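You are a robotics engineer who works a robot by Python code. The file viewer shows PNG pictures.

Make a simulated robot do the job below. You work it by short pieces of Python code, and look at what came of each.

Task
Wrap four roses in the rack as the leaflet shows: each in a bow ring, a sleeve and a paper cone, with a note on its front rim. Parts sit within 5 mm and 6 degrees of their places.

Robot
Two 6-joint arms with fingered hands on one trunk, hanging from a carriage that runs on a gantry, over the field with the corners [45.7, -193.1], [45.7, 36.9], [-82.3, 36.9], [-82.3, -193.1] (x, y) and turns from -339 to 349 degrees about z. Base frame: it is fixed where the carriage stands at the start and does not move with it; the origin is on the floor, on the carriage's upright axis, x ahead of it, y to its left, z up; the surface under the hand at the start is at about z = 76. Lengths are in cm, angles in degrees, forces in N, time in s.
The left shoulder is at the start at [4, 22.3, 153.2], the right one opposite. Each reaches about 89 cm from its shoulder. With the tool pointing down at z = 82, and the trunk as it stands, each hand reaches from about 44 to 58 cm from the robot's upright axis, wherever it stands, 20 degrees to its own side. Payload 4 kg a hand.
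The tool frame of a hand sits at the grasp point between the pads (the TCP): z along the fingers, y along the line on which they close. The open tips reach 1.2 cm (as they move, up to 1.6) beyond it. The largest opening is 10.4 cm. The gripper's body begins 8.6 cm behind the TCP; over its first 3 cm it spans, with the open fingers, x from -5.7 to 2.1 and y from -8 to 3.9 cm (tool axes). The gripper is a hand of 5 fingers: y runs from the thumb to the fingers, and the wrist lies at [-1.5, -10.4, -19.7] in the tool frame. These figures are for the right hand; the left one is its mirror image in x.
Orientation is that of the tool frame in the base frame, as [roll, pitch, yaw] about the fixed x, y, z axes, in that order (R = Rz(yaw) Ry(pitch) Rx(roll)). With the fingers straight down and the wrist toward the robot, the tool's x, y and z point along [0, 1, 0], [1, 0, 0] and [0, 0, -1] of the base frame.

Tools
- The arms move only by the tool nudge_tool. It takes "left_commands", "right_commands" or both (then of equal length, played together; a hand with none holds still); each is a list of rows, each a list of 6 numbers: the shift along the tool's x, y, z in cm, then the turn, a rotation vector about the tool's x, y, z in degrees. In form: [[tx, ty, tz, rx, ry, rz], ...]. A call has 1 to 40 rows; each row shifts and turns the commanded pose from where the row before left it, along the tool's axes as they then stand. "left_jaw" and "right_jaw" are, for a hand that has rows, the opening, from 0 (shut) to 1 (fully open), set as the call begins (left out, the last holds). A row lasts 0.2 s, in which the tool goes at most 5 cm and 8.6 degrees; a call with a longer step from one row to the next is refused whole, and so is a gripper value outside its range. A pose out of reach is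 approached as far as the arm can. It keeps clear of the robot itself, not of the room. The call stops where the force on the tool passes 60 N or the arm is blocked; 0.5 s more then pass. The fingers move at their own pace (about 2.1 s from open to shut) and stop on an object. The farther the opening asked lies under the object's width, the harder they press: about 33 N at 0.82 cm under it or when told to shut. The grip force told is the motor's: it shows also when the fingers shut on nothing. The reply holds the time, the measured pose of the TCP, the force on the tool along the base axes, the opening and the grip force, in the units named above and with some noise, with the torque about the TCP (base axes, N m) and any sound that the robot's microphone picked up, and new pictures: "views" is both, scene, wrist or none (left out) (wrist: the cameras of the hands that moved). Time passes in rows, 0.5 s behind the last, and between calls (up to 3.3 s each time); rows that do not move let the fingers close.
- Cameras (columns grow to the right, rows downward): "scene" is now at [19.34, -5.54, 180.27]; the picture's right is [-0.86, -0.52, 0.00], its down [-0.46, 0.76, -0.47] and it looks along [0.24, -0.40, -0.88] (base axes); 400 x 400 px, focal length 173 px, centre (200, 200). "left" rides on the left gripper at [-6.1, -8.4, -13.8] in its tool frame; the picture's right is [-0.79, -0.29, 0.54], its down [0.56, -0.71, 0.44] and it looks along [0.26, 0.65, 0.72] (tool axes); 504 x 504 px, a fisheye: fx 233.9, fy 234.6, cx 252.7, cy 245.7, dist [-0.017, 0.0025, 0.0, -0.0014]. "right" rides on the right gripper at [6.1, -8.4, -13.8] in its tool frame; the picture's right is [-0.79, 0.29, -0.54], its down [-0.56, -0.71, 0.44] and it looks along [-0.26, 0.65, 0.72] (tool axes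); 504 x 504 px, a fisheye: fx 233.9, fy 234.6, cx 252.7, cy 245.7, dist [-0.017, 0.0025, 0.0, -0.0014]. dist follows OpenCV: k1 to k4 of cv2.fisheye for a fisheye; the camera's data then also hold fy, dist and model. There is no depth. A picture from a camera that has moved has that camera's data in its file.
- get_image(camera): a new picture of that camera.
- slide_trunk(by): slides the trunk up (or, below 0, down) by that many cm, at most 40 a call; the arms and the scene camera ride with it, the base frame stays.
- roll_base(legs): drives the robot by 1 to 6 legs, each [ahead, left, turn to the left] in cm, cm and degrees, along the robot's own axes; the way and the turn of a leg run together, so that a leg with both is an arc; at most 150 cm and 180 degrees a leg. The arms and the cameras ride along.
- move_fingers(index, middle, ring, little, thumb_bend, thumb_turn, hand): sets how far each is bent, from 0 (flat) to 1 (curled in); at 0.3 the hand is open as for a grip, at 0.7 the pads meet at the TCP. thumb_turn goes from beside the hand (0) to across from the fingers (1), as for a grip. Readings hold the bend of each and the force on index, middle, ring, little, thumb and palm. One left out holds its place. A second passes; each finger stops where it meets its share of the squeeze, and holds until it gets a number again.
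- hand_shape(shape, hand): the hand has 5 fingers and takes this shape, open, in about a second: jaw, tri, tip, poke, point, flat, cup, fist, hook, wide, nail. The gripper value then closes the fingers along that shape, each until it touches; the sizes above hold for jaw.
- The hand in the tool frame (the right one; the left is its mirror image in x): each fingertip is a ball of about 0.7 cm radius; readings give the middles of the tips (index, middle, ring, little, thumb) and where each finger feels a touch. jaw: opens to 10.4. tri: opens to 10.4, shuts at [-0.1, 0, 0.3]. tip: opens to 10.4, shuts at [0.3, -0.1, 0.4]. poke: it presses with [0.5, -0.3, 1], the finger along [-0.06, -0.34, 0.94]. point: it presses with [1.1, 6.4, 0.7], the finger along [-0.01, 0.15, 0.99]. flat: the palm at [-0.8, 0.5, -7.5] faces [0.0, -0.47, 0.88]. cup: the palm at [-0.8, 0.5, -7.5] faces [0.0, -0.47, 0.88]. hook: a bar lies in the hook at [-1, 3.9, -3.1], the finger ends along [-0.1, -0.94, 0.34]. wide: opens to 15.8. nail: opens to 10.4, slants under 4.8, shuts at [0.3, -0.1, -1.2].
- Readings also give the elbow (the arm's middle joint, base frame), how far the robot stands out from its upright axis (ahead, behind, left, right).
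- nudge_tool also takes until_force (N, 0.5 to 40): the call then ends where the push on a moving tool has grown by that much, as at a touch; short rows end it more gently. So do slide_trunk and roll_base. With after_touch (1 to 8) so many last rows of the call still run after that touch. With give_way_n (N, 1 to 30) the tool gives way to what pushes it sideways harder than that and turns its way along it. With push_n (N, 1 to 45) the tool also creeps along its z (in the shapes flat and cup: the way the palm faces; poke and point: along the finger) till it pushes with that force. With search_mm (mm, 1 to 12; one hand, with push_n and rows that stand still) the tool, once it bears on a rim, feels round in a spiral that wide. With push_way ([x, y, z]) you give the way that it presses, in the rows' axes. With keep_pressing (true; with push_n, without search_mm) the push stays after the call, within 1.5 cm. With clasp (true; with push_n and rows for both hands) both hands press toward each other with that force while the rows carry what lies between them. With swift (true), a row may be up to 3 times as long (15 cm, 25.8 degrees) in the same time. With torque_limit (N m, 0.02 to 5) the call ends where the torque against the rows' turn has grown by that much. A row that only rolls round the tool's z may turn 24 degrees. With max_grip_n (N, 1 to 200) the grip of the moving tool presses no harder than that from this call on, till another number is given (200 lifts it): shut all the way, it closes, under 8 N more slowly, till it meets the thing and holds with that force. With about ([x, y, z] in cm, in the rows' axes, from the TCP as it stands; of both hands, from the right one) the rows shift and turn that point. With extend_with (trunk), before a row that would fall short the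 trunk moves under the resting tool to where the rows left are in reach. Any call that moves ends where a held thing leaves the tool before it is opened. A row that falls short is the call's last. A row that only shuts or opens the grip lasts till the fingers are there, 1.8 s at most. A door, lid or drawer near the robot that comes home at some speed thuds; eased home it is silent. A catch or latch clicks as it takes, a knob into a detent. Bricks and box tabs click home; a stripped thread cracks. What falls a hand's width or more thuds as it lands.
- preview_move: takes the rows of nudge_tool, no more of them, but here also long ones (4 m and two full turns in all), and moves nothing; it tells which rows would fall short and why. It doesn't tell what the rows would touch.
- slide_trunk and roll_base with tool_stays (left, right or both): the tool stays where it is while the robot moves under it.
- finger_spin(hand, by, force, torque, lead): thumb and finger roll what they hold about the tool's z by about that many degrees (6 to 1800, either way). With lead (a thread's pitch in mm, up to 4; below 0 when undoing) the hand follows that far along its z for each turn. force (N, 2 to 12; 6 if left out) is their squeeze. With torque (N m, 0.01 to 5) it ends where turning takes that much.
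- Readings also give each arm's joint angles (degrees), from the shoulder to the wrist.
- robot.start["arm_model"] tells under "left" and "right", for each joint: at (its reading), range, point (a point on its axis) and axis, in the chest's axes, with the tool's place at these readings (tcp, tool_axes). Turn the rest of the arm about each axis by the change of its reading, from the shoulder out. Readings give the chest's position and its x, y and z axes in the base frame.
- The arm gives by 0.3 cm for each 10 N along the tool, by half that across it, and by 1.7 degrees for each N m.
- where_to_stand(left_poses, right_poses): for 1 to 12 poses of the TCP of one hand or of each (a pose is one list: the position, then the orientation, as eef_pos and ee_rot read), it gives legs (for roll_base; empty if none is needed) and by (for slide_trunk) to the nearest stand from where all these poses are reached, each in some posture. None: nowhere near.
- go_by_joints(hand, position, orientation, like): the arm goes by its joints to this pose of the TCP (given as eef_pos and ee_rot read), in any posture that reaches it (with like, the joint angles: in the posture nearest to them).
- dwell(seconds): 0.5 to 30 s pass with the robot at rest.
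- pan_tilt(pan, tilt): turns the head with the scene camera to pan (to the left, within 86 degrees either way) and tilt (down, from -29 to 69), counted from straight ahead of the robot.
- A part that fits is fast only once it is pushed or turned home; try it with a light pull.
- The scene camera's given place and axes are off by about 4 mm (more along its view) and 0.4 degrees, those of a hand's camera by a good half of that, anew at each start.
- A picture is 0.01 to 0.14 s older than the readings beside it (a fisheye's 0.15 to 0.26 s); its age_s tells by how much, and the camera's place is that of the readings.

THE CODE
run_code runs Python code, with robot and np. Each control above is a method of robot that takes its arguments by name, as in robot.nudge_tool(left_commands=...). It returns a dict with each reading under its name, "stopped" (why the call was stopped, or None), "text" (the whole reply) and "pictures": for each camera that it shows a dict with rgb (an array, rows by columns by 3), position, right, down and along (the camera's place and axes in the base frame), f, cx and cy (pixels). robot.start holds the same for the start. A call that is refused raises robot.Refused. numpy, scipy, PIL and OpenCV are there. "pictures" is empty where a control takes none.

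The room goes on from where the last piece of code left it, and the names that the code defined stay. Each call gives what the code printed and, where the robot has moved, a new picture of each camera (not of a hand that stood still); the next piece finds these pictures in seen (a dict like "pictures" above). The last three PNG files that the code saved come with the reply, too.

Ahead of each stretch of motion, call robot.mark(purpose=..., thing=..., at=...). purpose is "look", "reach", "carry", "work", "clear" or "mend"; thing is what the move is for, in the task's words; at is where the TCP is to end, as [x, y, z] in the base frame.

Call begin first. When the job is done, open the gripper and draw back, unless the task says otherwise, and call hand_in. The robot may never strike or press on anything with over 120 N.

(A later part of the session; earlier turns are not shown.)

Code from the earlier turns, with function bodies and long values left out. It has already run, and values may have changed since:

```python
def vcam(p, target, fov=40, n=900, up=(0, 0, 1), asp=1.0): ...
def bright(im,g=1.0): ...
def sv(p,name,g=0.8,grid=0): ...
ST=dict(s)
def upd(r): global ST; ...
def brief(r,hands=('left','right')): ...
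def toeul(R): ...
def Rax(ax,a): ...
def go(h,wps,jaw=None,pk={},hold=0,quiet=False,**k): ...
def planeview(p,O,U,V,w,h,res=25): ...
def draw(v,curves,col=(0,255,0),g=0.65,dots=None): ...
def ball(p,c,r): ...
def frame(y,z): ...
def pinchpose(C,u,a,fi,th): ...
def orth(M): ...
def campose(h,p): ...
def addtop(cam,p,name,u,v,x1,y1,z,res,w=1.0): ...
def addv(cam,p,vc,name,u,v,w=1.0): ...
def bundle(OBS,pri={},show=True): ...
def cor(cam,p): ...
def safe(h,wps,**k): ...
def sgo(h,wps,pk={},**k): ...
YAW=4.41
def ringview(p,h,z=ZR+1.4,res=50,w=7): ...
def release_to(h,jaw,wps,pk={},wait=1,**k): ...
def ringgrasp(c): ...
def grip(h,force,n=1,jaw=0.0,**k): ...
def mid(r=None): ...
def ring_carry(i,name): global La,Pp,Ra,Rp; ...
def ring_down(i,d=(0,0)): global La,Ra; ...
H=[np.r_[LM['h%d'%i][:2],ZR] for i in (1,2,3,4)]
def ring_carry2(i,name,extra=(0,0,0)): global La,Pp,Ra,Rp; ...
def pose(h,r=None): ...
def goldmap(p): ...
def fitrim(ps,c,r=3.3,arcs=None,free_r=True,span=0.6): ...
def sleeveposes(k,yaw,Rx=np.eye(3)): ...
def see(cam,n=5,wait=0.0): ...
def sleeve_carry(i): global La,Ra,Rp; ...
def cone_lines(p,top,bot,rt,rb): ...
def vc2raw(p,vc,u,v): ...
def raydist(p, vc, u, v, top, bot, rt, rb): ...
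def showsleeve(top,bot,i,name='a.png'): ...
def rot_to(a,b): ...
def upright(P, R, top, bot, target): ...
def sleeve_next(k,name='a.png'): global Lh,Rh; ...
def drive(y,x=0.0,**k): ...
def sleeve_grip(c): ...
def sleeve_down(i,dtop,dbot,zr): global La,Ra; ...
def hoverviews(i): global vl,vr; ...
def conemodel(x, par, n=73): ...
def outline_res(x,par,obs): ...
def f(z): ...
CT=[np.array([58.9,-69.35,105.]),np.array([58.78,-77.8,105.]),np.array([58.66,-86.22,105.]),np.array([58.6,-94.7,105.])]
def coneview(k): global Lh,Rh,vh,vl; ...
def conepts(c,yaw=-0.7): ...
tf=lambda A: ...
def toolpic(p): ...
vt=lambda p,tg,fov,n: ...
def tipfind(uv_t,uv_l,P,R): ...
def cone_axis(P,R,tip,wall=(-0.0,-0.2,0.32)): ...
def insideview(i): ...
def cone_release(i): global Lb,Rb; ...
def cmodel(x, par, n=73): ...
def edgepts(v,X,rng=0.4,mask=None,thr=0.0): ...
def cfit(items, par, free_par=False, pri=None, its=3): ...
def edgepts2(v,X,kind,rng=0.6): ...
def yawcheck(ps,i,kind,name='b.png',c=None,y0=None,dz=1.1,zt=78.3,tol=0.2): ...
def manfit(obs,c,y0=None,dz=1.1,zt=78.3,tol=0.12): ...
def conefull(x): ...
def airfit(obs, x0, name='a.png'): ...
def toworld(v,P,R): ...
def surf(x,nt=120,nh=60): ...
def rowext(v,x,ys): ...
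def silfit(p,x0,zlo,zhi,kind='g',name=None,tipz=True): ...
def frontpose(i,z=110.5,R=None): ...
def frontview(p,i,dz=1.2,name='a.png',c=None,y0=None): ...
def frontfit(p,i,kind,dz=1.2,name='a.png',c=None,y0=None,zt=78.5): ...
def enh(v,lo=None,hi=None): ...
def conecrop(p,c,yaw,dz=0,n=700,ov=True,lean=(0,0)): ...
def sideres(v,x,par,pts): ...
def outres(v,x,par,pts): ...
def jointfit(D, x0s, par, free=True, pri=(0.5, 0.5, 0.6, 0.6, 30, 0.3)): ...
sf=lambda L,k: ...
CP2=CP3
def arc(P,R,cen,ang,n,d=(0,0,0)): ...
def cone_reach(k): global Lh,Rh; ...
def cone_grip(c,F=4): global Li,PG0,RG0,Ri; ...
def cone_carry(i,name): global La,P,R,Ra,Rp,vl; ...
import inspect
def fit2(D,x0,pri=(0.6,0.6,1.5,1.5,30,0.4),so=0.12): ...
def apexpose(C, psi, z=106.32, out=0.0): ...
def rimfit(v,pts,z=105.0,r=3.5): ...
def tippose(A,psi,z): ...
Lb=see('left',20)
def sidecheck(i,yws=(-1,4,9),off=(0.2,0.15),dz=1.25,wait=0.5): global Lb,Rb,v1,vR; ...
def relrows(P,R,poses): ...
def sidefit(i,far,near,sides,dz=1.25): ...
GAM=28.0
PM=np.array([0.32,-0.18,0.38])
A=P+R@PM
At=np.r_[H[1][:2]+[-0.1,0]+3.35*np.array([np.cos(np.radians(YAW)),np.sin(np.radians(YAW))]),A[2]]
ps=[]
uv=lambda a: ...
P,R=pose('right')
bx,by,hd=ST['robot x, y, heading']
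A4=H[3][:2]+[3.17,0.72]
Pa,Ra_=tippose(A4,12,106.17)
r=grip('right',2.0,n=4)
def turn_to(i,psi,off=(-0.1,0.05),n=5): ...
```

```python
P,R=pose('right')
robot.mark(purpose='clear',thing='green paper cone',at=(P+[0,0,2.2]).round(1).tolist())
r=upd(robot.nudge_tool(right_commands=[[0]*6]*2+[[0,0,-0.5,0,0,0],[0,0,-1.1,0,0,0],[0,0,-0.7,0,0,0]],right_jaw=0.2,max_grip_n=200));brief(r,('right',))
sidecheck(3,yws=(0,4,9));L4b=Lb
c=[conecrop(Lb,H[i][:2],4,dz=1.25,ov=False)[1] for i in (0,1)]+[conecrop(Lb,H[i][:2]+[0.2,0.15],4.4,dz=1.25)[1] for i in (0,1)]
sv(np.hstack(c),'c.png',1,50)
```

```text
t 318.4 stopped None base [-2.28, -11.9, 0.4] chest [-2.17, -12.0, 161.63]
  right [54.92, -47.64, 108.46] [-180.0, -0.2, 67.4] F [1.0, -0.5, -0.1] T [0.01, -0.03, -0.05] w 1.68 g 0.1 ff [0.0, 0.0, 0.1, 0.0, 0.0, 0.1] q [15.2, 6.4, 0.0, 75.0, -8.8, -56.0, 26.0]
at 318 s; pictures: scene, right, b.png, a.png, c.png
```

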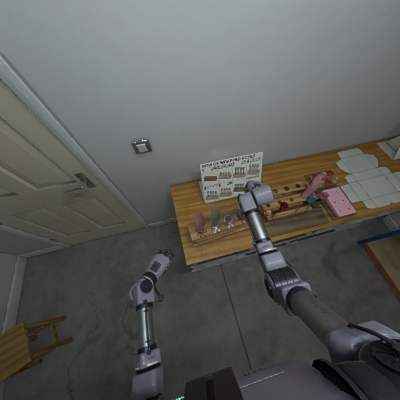

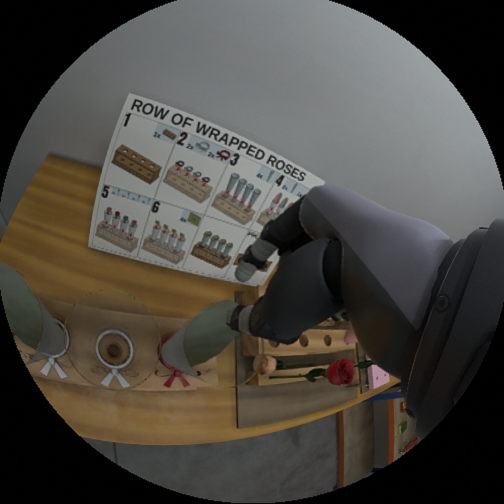

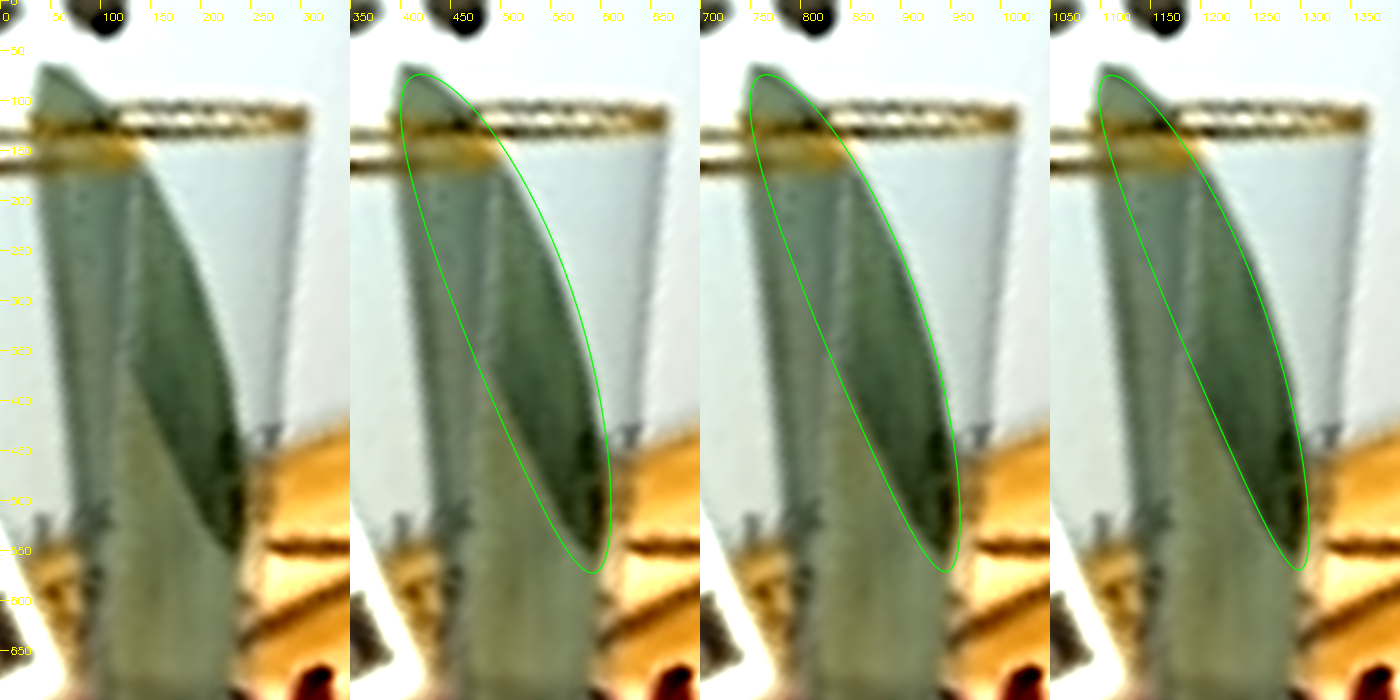

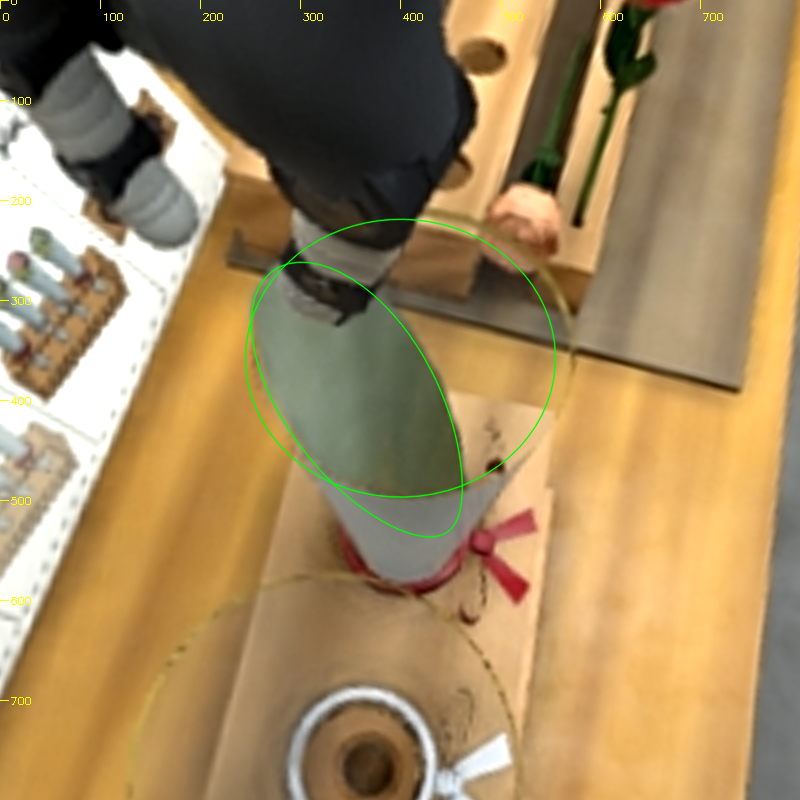

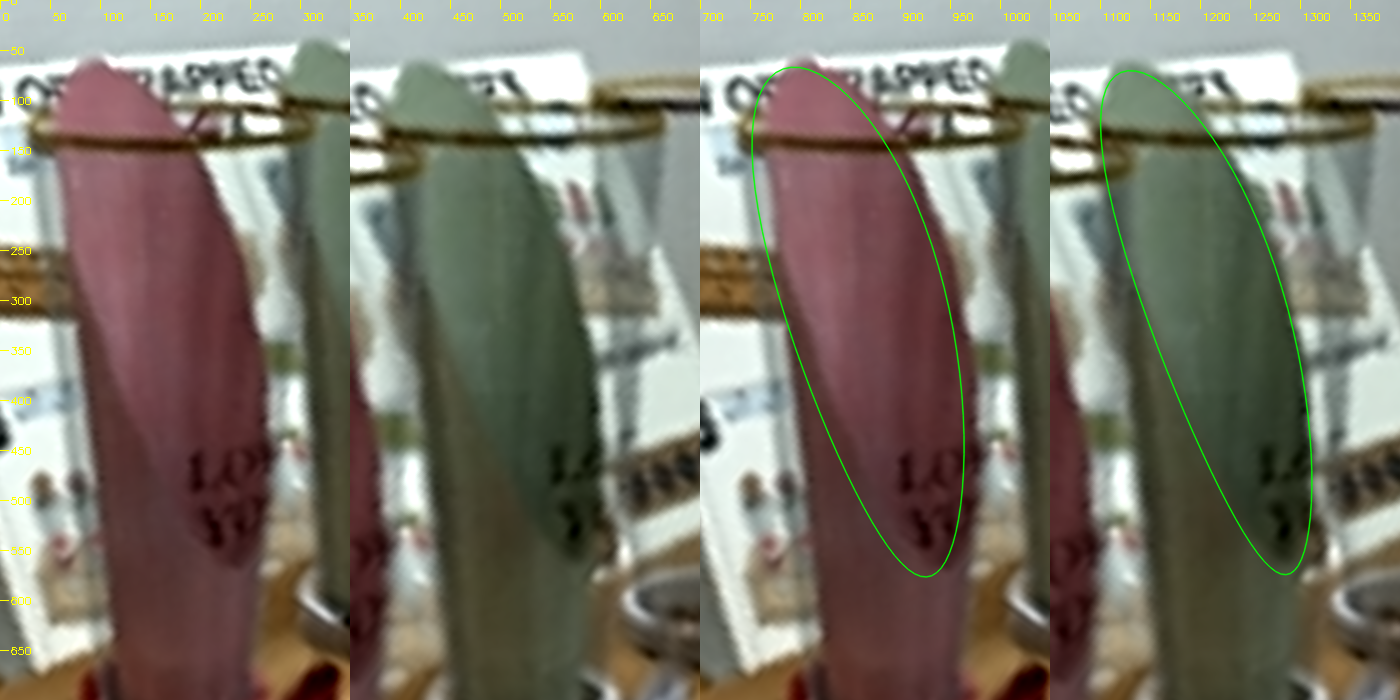

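```python
k=3
Pa,Ra_=tippose(CT[k][:2]+[0.1,0.08],-1,107.4)
robot.mark(purpose='reach',thing='pink paper cone',at=[Pa[0].round(1),Pa[1].round(1),104.3])
drive(Pa[1]+30,x=-1.0)
sgo('right',[(Pa,Ra_)],pk=dict(v=1.5))
Rh=see('right',8,0.6);Lh=see('left',14)
P,R=pose('right');T=np.array(ST['right_fingertips'])@R.T+P;print(T[[0,4]])
X=cmodel([CT[k][0]-3.38,CT[k][1],0.7,0,-1,0],CP2)
vh=vcam(Rh,CT[k]-[2,0,3],50,750);i1=draw(vh,[X]+[ball(vh,T[i],.7) for i in(0,4)],g=0.75)
vl=vcam(Lh,CT[k]-[1,0,3],20,750);i2=draw(vl,[X]+[ball(vl,T[i],.7) for i in(0,4)],g=0.75)
sv(np.hstack([i1,i2[:,75:675]]),'a.png',1,100)
```

```text
drive [-0.82, -64.45, 0.7] None 321.7
right 6 rows; err 0.0 qmin [ 16.  -1.   0.  65. -23. -56.  27.] qmax [ 20.   6.   0.  74. -10. -54.  38.] maxstep 3.3 end [ 20.  -1.   0.  65. -23. -54.  38.]
t 323.2 stopped None base [-0.82, -64.5, 0.7] chest [-0.81, -64.54, 161.75]
  right [58.62, -94.96, 107.33] [-179.8, 0.0, 61.1] F [-0.4, 0.4, 0.5] T [0.0, 0.03, -0.01] w 1.68 g 0.2 ff [0.0, 0.0, 0.0, 0.0, 0.0, 0.0] q [20.2, -1.2, 0.0, 65.1, -22.7, -54.3, 37.6]
  off [-0.07  0.01  0.05] [0.06 0.19 0.13]
[[ 60.48 -95.09 106.88]
 [ 57.03 -94.04 107.11]]
at 323 s; pictures: scene, right, left, a.png
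```

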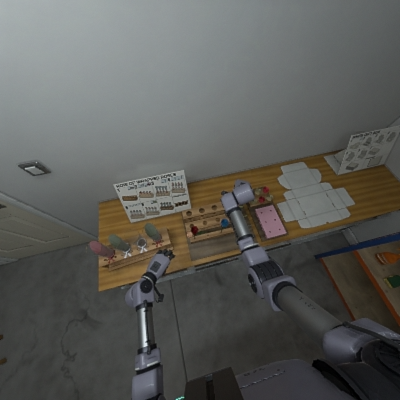

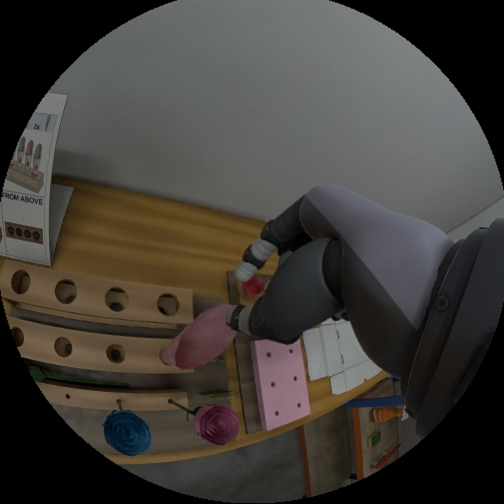

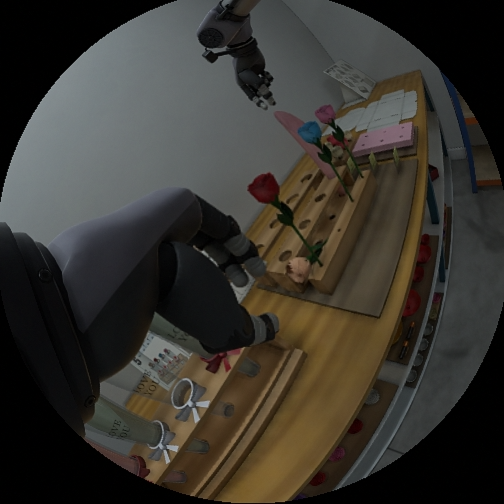

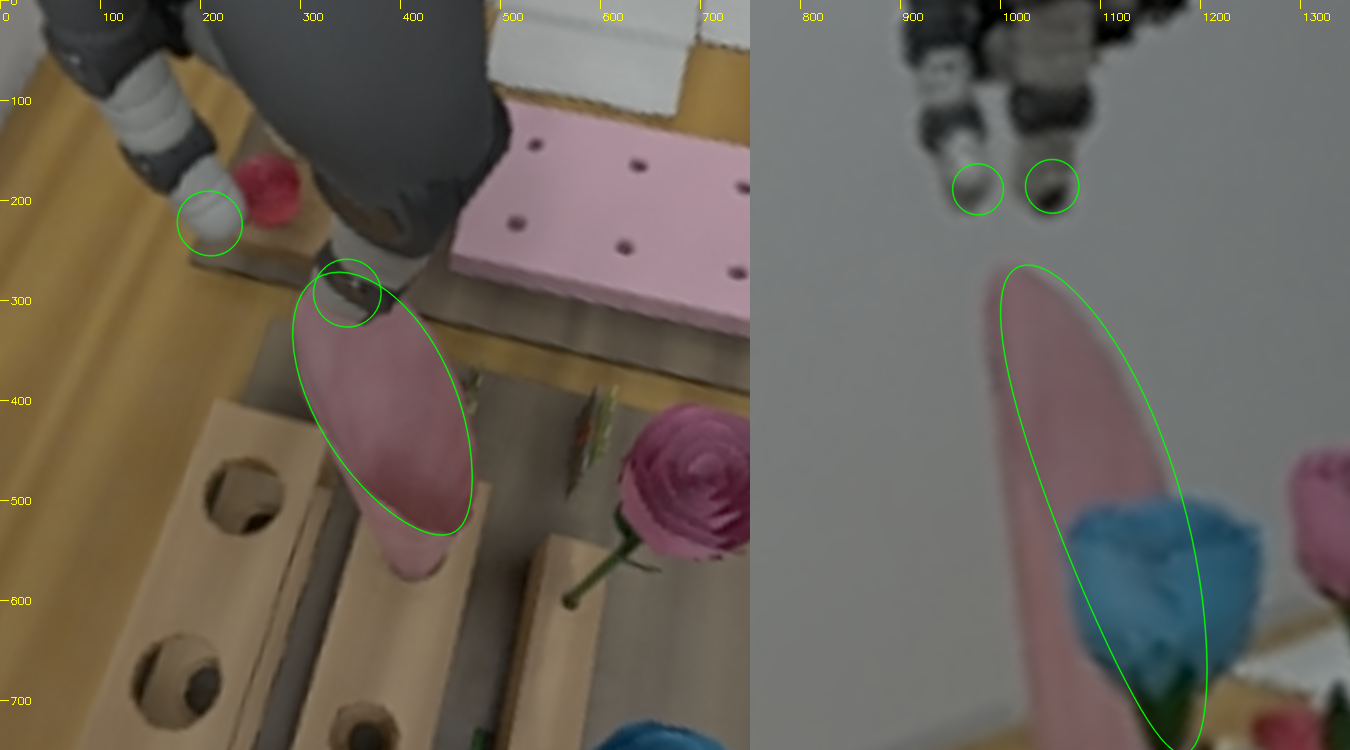

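```python
Rk3,Lk3=Rh,Lh
Pg,Rg=tippose(CT[3][:2]+[0.03,0.12],-1,104.25)
go('right',[(Pg,Rg)],pk=dict(v=1.0))
r=grip('right',3.5,n=4);print(r['right_fingertips'])
assert r['right_finger forces'][4]>1.5
P,R=pose('right')
robot.mark(purpose='carry',thing='pink paper cone',at=[54.3,-38.8,106.2])
sgo('right',[(P+[0,0,11],R)],pk=dict(v=2.2))
Ra=see('right',6,0.6);La=see('left',10);print(ST['right_fingertips'],ST['right_finger forces'])
P,R=pose('right');vl=vcam(La,P-[3,0,14],45,900)
sv(np.hstack([bright(vt(Ra,[0,-2.5,8],46,900)['rgb'],0.75),bright(vl['rgb'],0.7)[:,250:650]]),'a.png',1,100)
```

```text
t 324.5 stopped None base [-0.82, -64.5, 0.7] chest [-0.81, -64.54, 161.75]
  right [58.74, -94.83, 104.25] [-179.9, 0.0, 61.2] F [0.3, 0.0, 0.2] T [-0.05, -0.01, -0.01] w 1.68 g 0.0 ff [0.0, 0.0, 0.1, 0.0, 0.0, 0.1] q [21.2, -1.1, 0.0, 57.2, -24.8, -47.9, 41.1]
  off [ 0.07  0.09 -0.04] [0.12 0.15 0.15]
t 326.3 stopped None base [-0.82, -64.5, 0.7] chest [-0.81, -64.54, 161.75]
  right [58.73, -94.83, 104.27] [-179.9, 0.0, 61.2] F [-0.5, 0.6, 0.3] T [0.03, -0.01, 0.0] w 0.0 g 3.6 ff [2.8, 0.0, 0.0, 0.0, 3.3, 0.1] q [21.1, -1.1, 0.0, 57.3, -24.7, -47.9, 41.1]
   left_mean force [-0.04, 0.04, -0.11]
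   right_mean force [-0.28, 0.06, 0.01]
   right_touch [[0.22, -0.12, 0.32], None, None, None, [0.2, -0.18, 0.38]]
[[0.62, 0.39, 0.44], [-1.04, -0.34, -5.3], [-2.62, -0.58, -5.96], [-4.26, -1.03, -6.61], [0.0, -0.75, 0.28]]
right 7 rows; err 0.0 qmin [ 20.  -2.   0.  59. -24. -68.  32.] qmax [ 21.  -1.   0.  80. -20. -50.  40.] maxstep 4.7 end [ 20.  -2.   0.  80. -20. -68.  32.]
t 328.1 stopped None base [-0.82, -64.5, 0.7] chest [-0.81, -64.54, 161.75]
  right [58.55, -94.98, 115.17] [179.9, 0.0, 61.1] F [-0.6, -0.6, 0.7] T [-0.02, -0.02, -0.02] w 0.0 g 2.6 ff [3.0, 0.0, 0.0, 0.0, 3.2, 0.0] q [20.2, -1.6, 0.0, 80.2, -20.1, -68.1, 31.6]
   right_touch [[0.28, -0.09, 0.4], None, None, None, [0.17, -0.11, 0.31]]
  off [-0.13 -0.15  0.02] [-0.13 -0.26 -0.06]
[[0.62, 0.39, 0.44], [-1.04, -0.34, -5.3], [-2.62, -0.58, -5.96], [-4.26, -1.03, -6.61], [-0.13, -0.71, 0.32]] [3.0, 0.0, 0.0, 0.0, 3.2, 0.0]
at 328 s; pictures: scene, right, a.png
```

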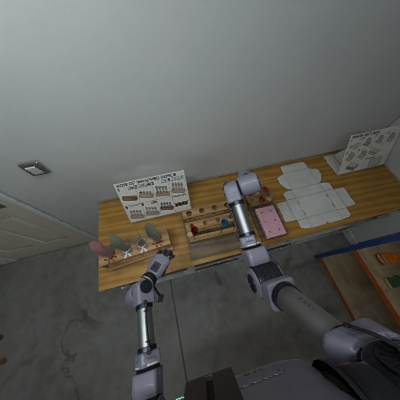

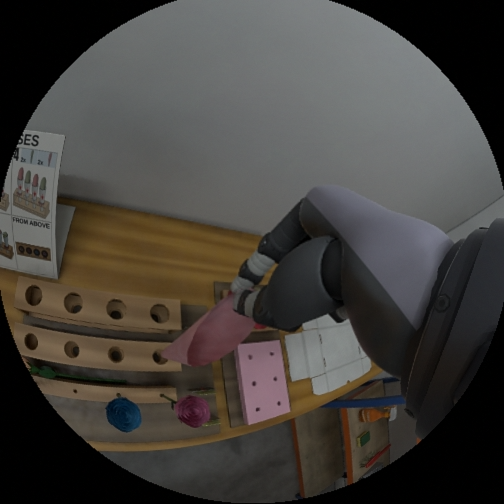

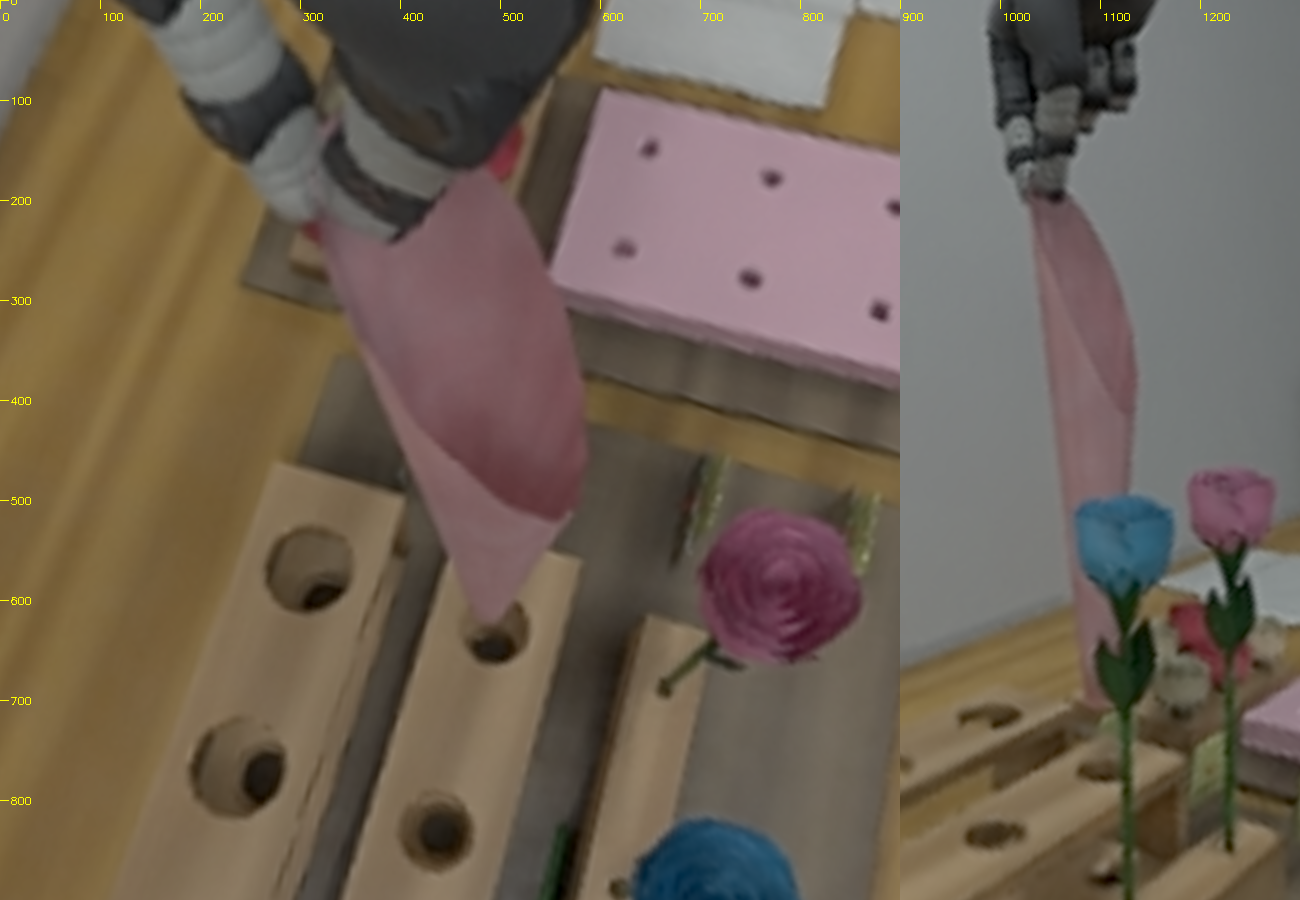

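```python
Rk3b,Lk3b=Ra,La
P,R=pose('right');Rp=Rax('z',4)@R
sgo('right',[([P[0]-2.5,P[1],136.2],Rp)],pk=dict(v=3))
drive(H[2][1]+30,x=-2.5)
Ra=see('right',6,0.9);La=see('left',14);print(ST['right_fingertips'],ST['right_finger forces'])
P,R=pose('right');print(P,toeul(R))
sv(vt(Ra,[0,-2.5,8],46,700),'a.png',0.75,100)
vl=vcam(La,P-[3,0,22],55,1000)
cen=P-[3.3,0,6];d=np.linalg.norm(cen-La['position']);v=vcam(La,cen,np.degrees(2*np.arctan(9/d)),700);vP=v
sv(np.hstack([bright(vl['rgb'],0.7)[:700,250:750],draw(enh(v),[],g=1)[:,175:525]]),'b.png',1,50)
```

```text
right 9 rows; err 0.0 qmin [  20.   -2.    0.   82.  -20. -103.   17.] qmax [ 32.  -1.   0. 106. -16. -70.  31.] maxstep 4.9 end [  32.   -1.    0.  106.  -16. -103.   17.]
t 330.2 stopped None base [-0.82, -64.5, 0.7] chest [-0.81, -64.54, 161.75]
  right [56.15, -94.66, 136.17] [179.8, -0.2, 64.7] F [0.4, 0.4, 0.2] T [0.04, 0.02, -0.02] w 0.0 g 3.8 ff [4.0, 0.0, 0.0, 0.0, 3.9, 0.0] q [31.7, -1.5, 0.0, 105.6, -16.9, -102.4, 17.3]
   right_touch [[0.21, 0.0, 0.42], None, None, None, [0.26, -0.11, 0.28]]
  off [ 0.07  0.22 -0.04] [ 0.11 -0.2  -0.46]
drive [-2.06, -8.79, -0.0] None 333.6
[[0.62, 0.39, 0.44], [-0.97, -0.43, -5.39], [-2.65, -0.55, -6.14], [-4.19, -0.89, -6.71], [-0.02, -0.67, 0.37]] [4.0, 0.0, 0.0, 0.1, 3.9, 0.1]
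[ 54.68 -39.67 136.07] [179.82  -0.22  64.14]
at 334 s; pictures: scene, right, left, a.png, b.png
```

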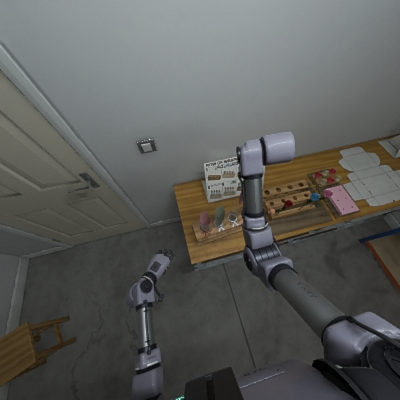

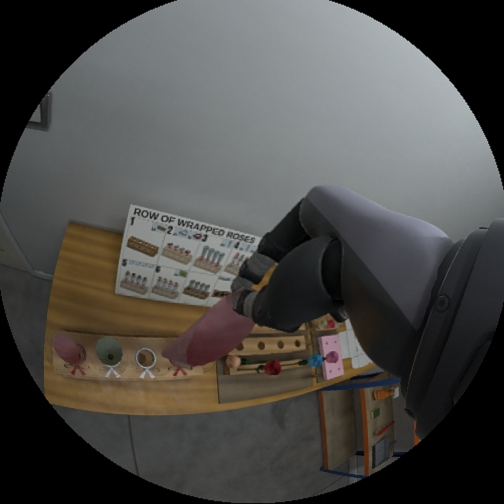

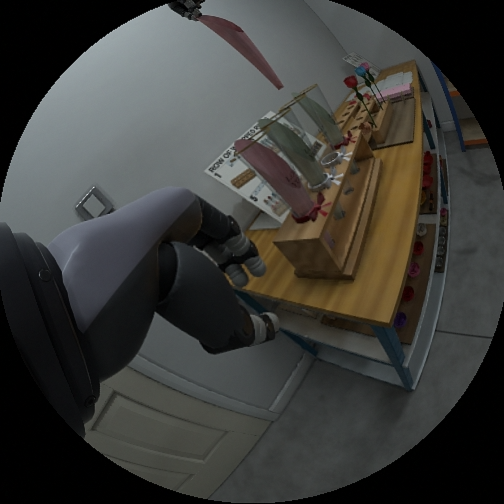

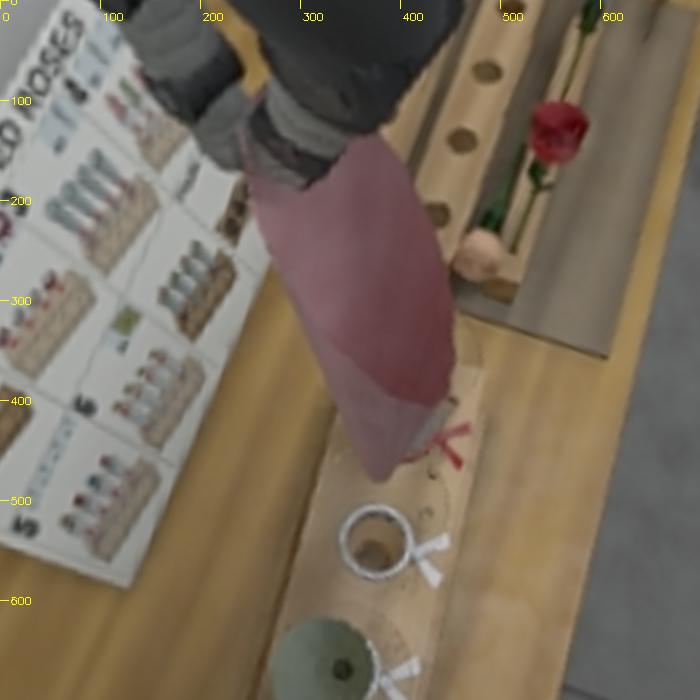

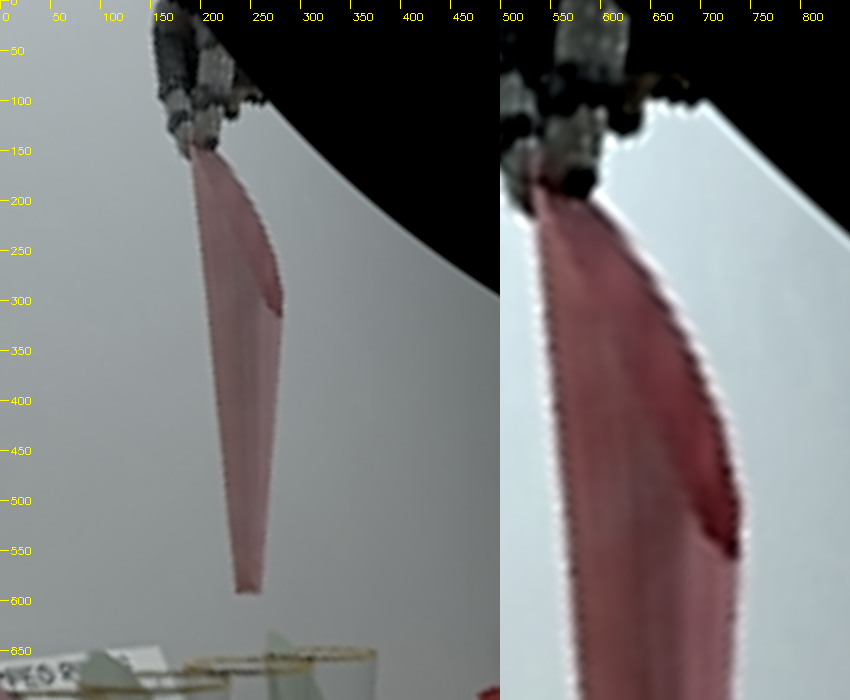

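```python
P,R=pose('right')
tip=tipfind((378,471),(498,592),P,R)
W=P+R@np.array([0.28,-0.12,0.38]);print('pinch',W)
far=[(600,203),(635,248),(670,305),(700,365),(724,430),(738,490)];near=[(630,370),(655,430),(680,480),(705,525),(728,558)];sides=[(537,230),(546,340),(556,460),(566,580),(574,680),(738,570),(733,680)]
g=lambda L:[(u-500+175,v) for u,v in L]
x0=[W[0]-3.3,W[1]-0.2,0,0,3,P[2]-104.25]
xs,p_,im=jointfit([(0,vP,g(far+near),g(sides))],[x0],CP2,False,pri=(0.5,0.5,1.5,1.5,30,0.3))
vR=vt(Ra,[0,-2.5,8],46,700);vRb=dict(vR)
for k_ in ('right','down','along'): vRb[k_]=R@vR[k_]
vRb['position']=P+R@vR['position']
oR=[(250,180),(285,255),(320,325),(355,372),(390,394),(420,402),(447,398),(455,350),(453,290),(440,230),(415,170),(383,135)]
x,im2=fit2([(vP,g(far+near),g(sides)),(vRb,oR,[(345,415),(362,462),(397,465),(420,435)])],x0,so=0.3)
sv(np.hstack([im,im2]),'a.png',1,100)
```

```text
tip [ 51.54 -39.51 108.92] on right ray [ 51.43 -39.59 108.93] miss 0.13584266547872237 tool [-1.45 -3.05 27.13]
pinch [ 54.7  -39.37 135.69]
[ 51.72 -39.25   0.97  -0.33   4.49  31.77] sd yaw 1.14
par [ 2.71  0.09 98.66  6.27  0.03] rms 0.34
fit [ 51.34 -39.61   0.43   0.1    4.17  31.85] sd [0.17 0.25 0.44 0.69 0.88 0.2 ] rms 0.75 offs [-24.48   3.04  -3.47  -9.47]
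at 334 s; pictures: a.png
```

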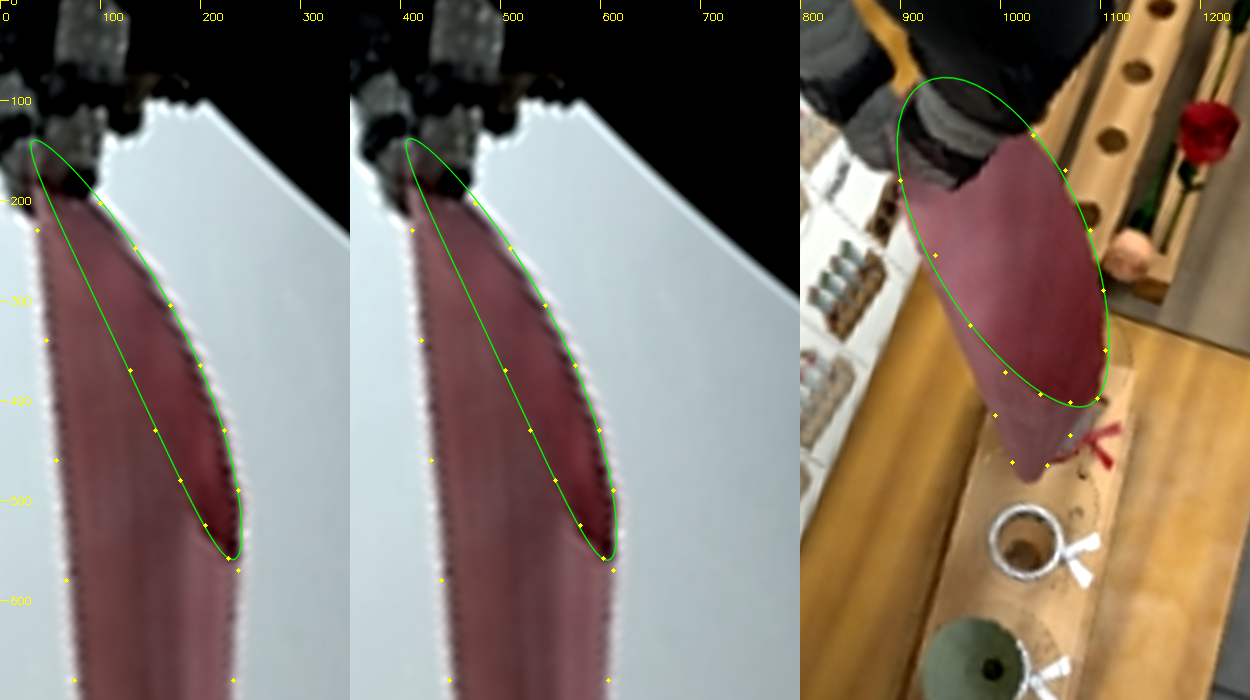

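```python
P,R=pose('right');W=P+R@np.array([0.28,-0.12,0.38])
Pt=P+np.r_[H[2][:2]+[3.24,0.26]-W[:2],0]
sgo('right',[([Pt[0],Pt[1],134.5],R,1.0),([Pt[0],Pt[1],110],R)],pk=dict(v=2.0))
r=ST;assert ST['right_finger forces'][4]>1.5
P2,R2=pose('right');W2=P2+R2@np.array([0.28,-0.12,0.38]);print(W2-H[2])
go('right',[([Pt[0],Pt[1],106.25],R)],pk=dict(v=0.9))
sidecheck(2,yws=(0,4,9),dz=2.0)
```

```text
right 15 rows; err 0.0 qmin [  14.   -3.    0.   79.  -19. -101.   18.] qmax [ 31.  -2.   0. 106. -17. -60.  30.] maxstep 3.5 end [ 14.  -2.   0.  79. -19. -60.  30.]
t 337.7 stopped None base [-2.06, -8.75, -0.0] chest [-1.99, -8.63, 161.81]
  right [54.21, -38.85, 110.04] [179.8, -0.2, 64.2] F [0.1, 0.3, 0.0] T [0.02, -0.01, 0.0] w 0.0 g 3.0 ff [3.5, 0.1, 0.1, 0.0, 3.5, 0.0] q [13.8, -1.8, 0.0, 79.6, -19.4, -60.3, 30.4]
   right_touch [[0.39, -0.03, 0.42], None, None, None, [0.16, -0.05, 0.29]]
  off [ 0.01 -0.06  0.03] [-0.   -0.01  0.01]
[ 3.25  0.2  21.67]
t 339.2 stopped None base [-2.06, -8.75, -0.0] chest [-1.99, -8.63, 161.81]
  right [54.13, -38.83, 106.27] [179.8, -0.2, 64.2] F [-0.4, 0.1, 0.3] T [0.02, -0.02, 0.01] w 0.0 g 3.7 ff [3.5, 0.0, 0.1, 0.0, 3.6, 0.1] q [14.1, -1.7, 0.0, 71.9, -20.9, -53.3, 33.4]
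   right_touch [[0.31, -0.02, 0.4], None, None, None, [0.24, -0.06, 0.37]]
  off [-0.01 -0.03  0.08] [0.02 0.01 0.01]
at 339 s; pictures: scene, right, b.png, a.png
```

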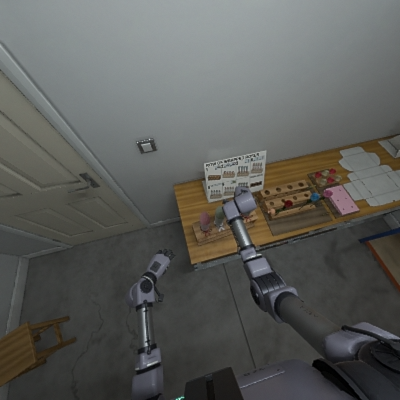

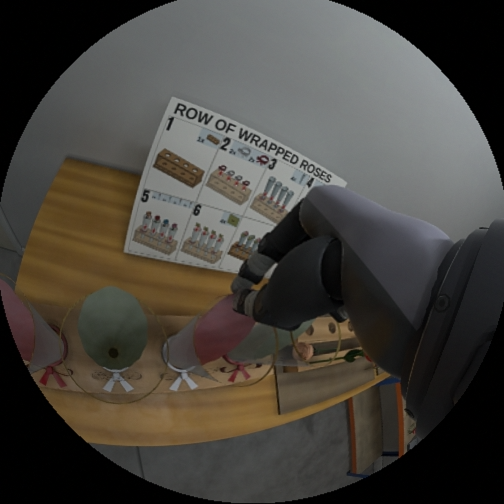

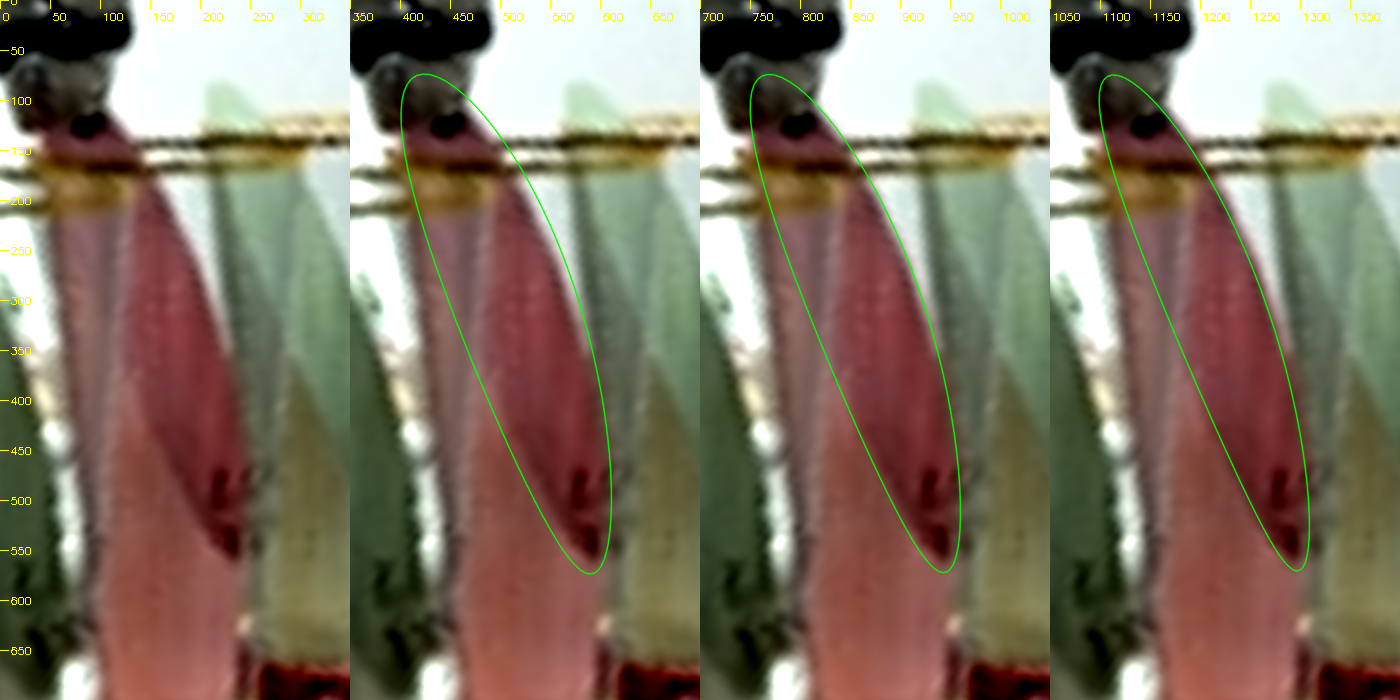

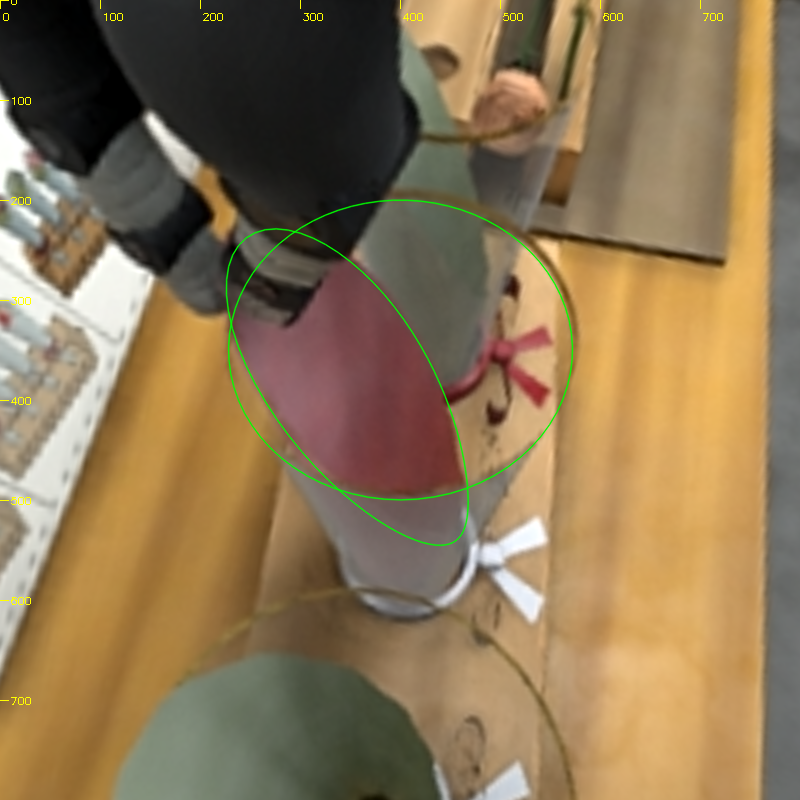

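```python
P,R=pose('right')
robot.mark(purpose='clear',thing='pink paper cone',at=(P+[0,0,2.5]).round(1).tolist())
r=upd(robot.nudge_tool(right_commands=[[0]*6]*2+[[0,0,-0.5,0,0,0],[0,0,-1.2,0,0,0],[0,0,-0.8,0,0,0]],right_jaw=0.2,max_grip_n=200));brief(r,('right',))
sidecheck(2,yws=(0,4,9))
```

```text
t 341.8 stopped None base [-2.06, -8.75, -0.0] chest [-1.99, -8.63, 161.81]
  right [54.12, -38.97, 108.73] [179.8, -0.2, 64.1] F [0.0, 0.2, 0.0] T [0.0, -0.03, 0.0] w 2.02 g 0.0 ff [0.0, 0.1, 0.0, 0.1, 0.1, 0.1] q [13.8, -1.8, 0.0, 77.2, -19.8, -57.9, 31.3]
at 342 s; pictures: scene, right, b.png, a.png
```

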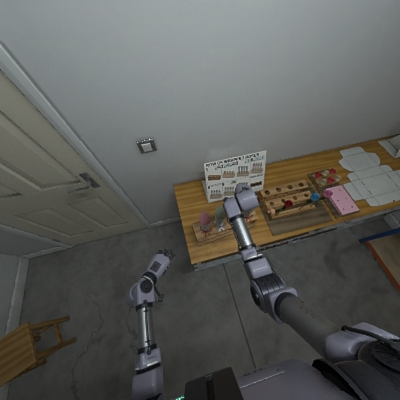

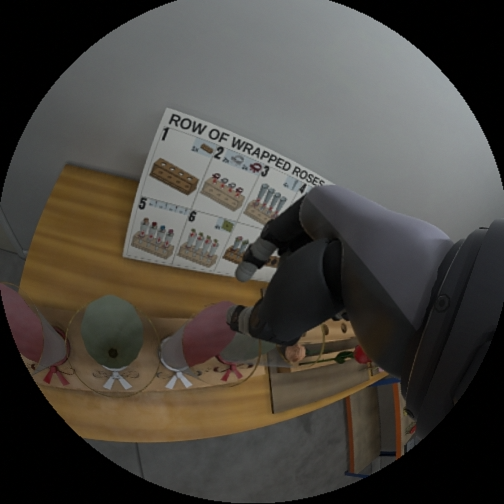

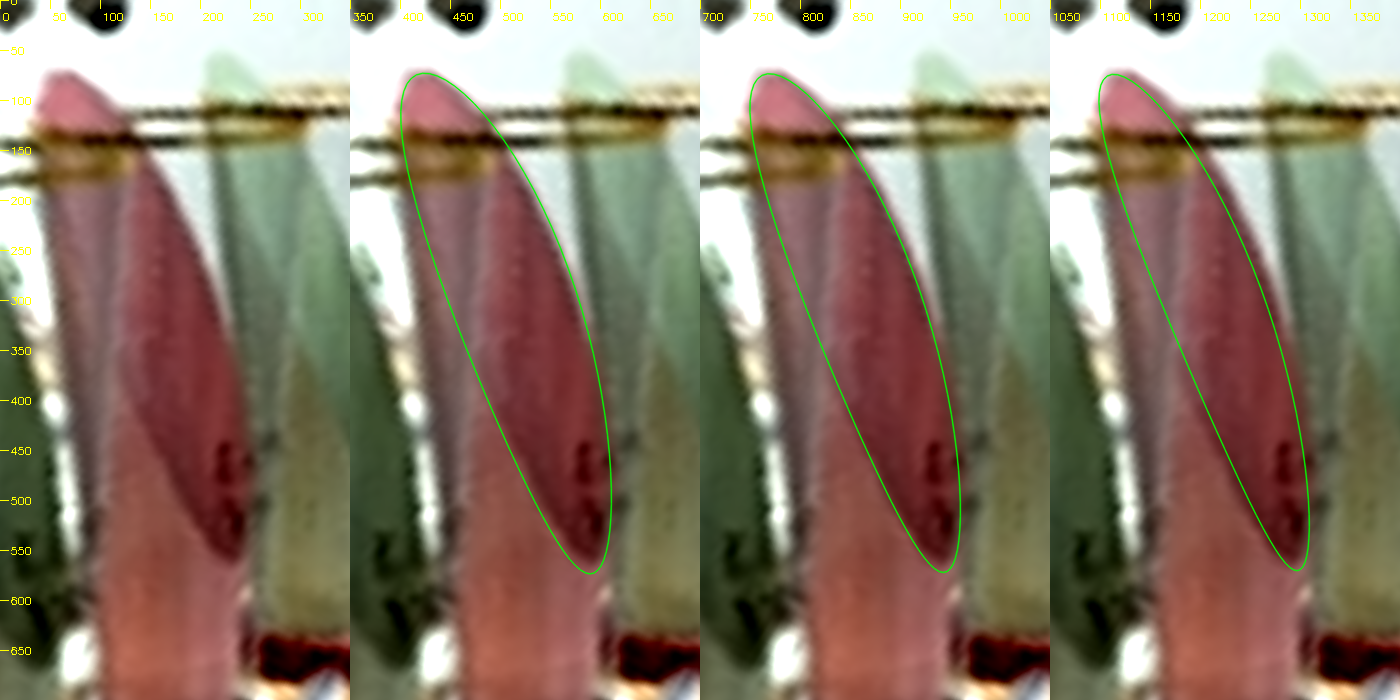

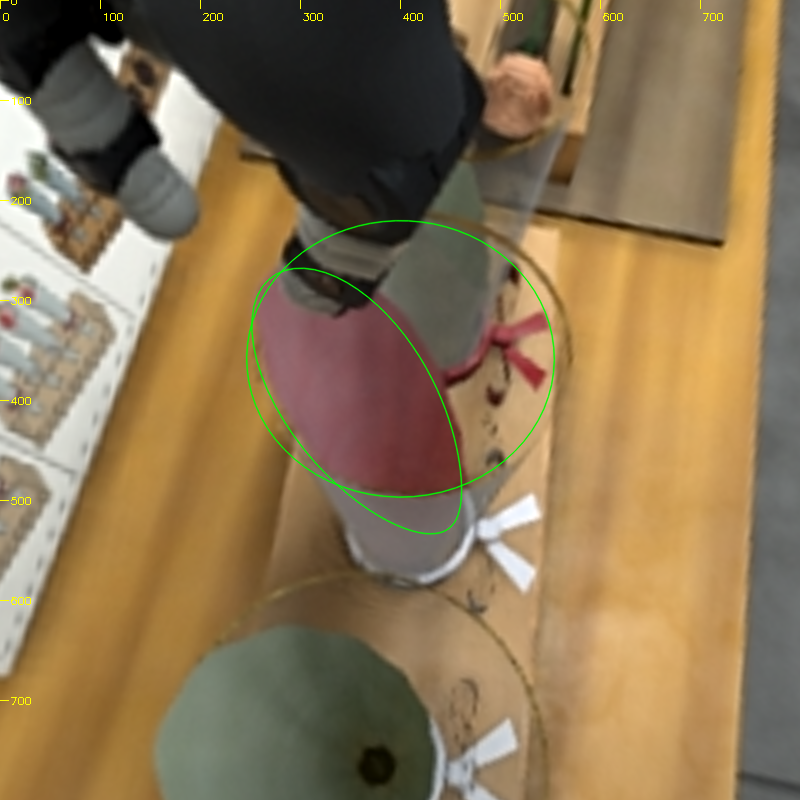

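```python
Rl=see('right',30)
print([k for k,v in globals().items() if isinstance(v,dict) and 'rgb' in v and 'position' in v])
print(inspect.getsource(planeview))
v=vcam(Rl,[74,-40,85],50,1300);sv(enh(v),'a.png',1,100)
```

```text
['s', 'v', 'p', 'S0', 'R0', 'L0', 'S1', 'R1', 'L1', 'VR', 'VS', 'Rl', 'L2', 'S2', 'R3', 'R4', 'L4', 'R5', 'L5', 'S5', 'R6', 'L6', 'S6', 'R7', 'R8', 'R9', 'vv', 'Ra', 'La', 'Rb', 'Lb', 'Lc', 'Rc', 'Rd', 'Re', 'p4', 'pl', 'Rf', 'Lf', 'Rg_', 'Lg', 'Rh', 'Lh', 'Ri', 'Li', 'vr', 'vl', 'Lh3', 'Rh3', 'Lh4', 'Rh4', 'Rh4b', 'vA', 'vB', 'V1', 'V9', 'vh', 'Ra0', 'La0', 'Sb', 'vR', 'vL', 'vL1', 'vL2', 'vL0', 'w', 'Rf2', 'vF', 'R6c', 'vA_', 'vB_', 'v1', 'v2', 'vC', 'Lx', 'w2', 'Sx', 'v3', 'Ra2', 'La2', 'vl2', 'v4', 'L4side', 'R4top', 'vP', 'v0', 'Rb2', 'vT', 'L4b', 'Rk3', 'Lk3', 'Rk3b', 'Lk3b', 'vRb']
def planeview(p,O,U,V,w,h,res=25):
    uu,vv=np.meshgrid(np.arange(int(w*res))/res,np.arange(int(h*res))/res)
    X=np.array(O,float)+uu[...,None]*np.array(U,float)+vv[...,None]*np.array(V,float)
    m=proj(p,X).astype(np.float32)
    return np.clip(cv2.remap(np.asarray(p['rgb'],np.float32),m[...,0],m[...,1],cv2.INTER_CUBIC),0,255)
at 342 s; pictures: a.png
```

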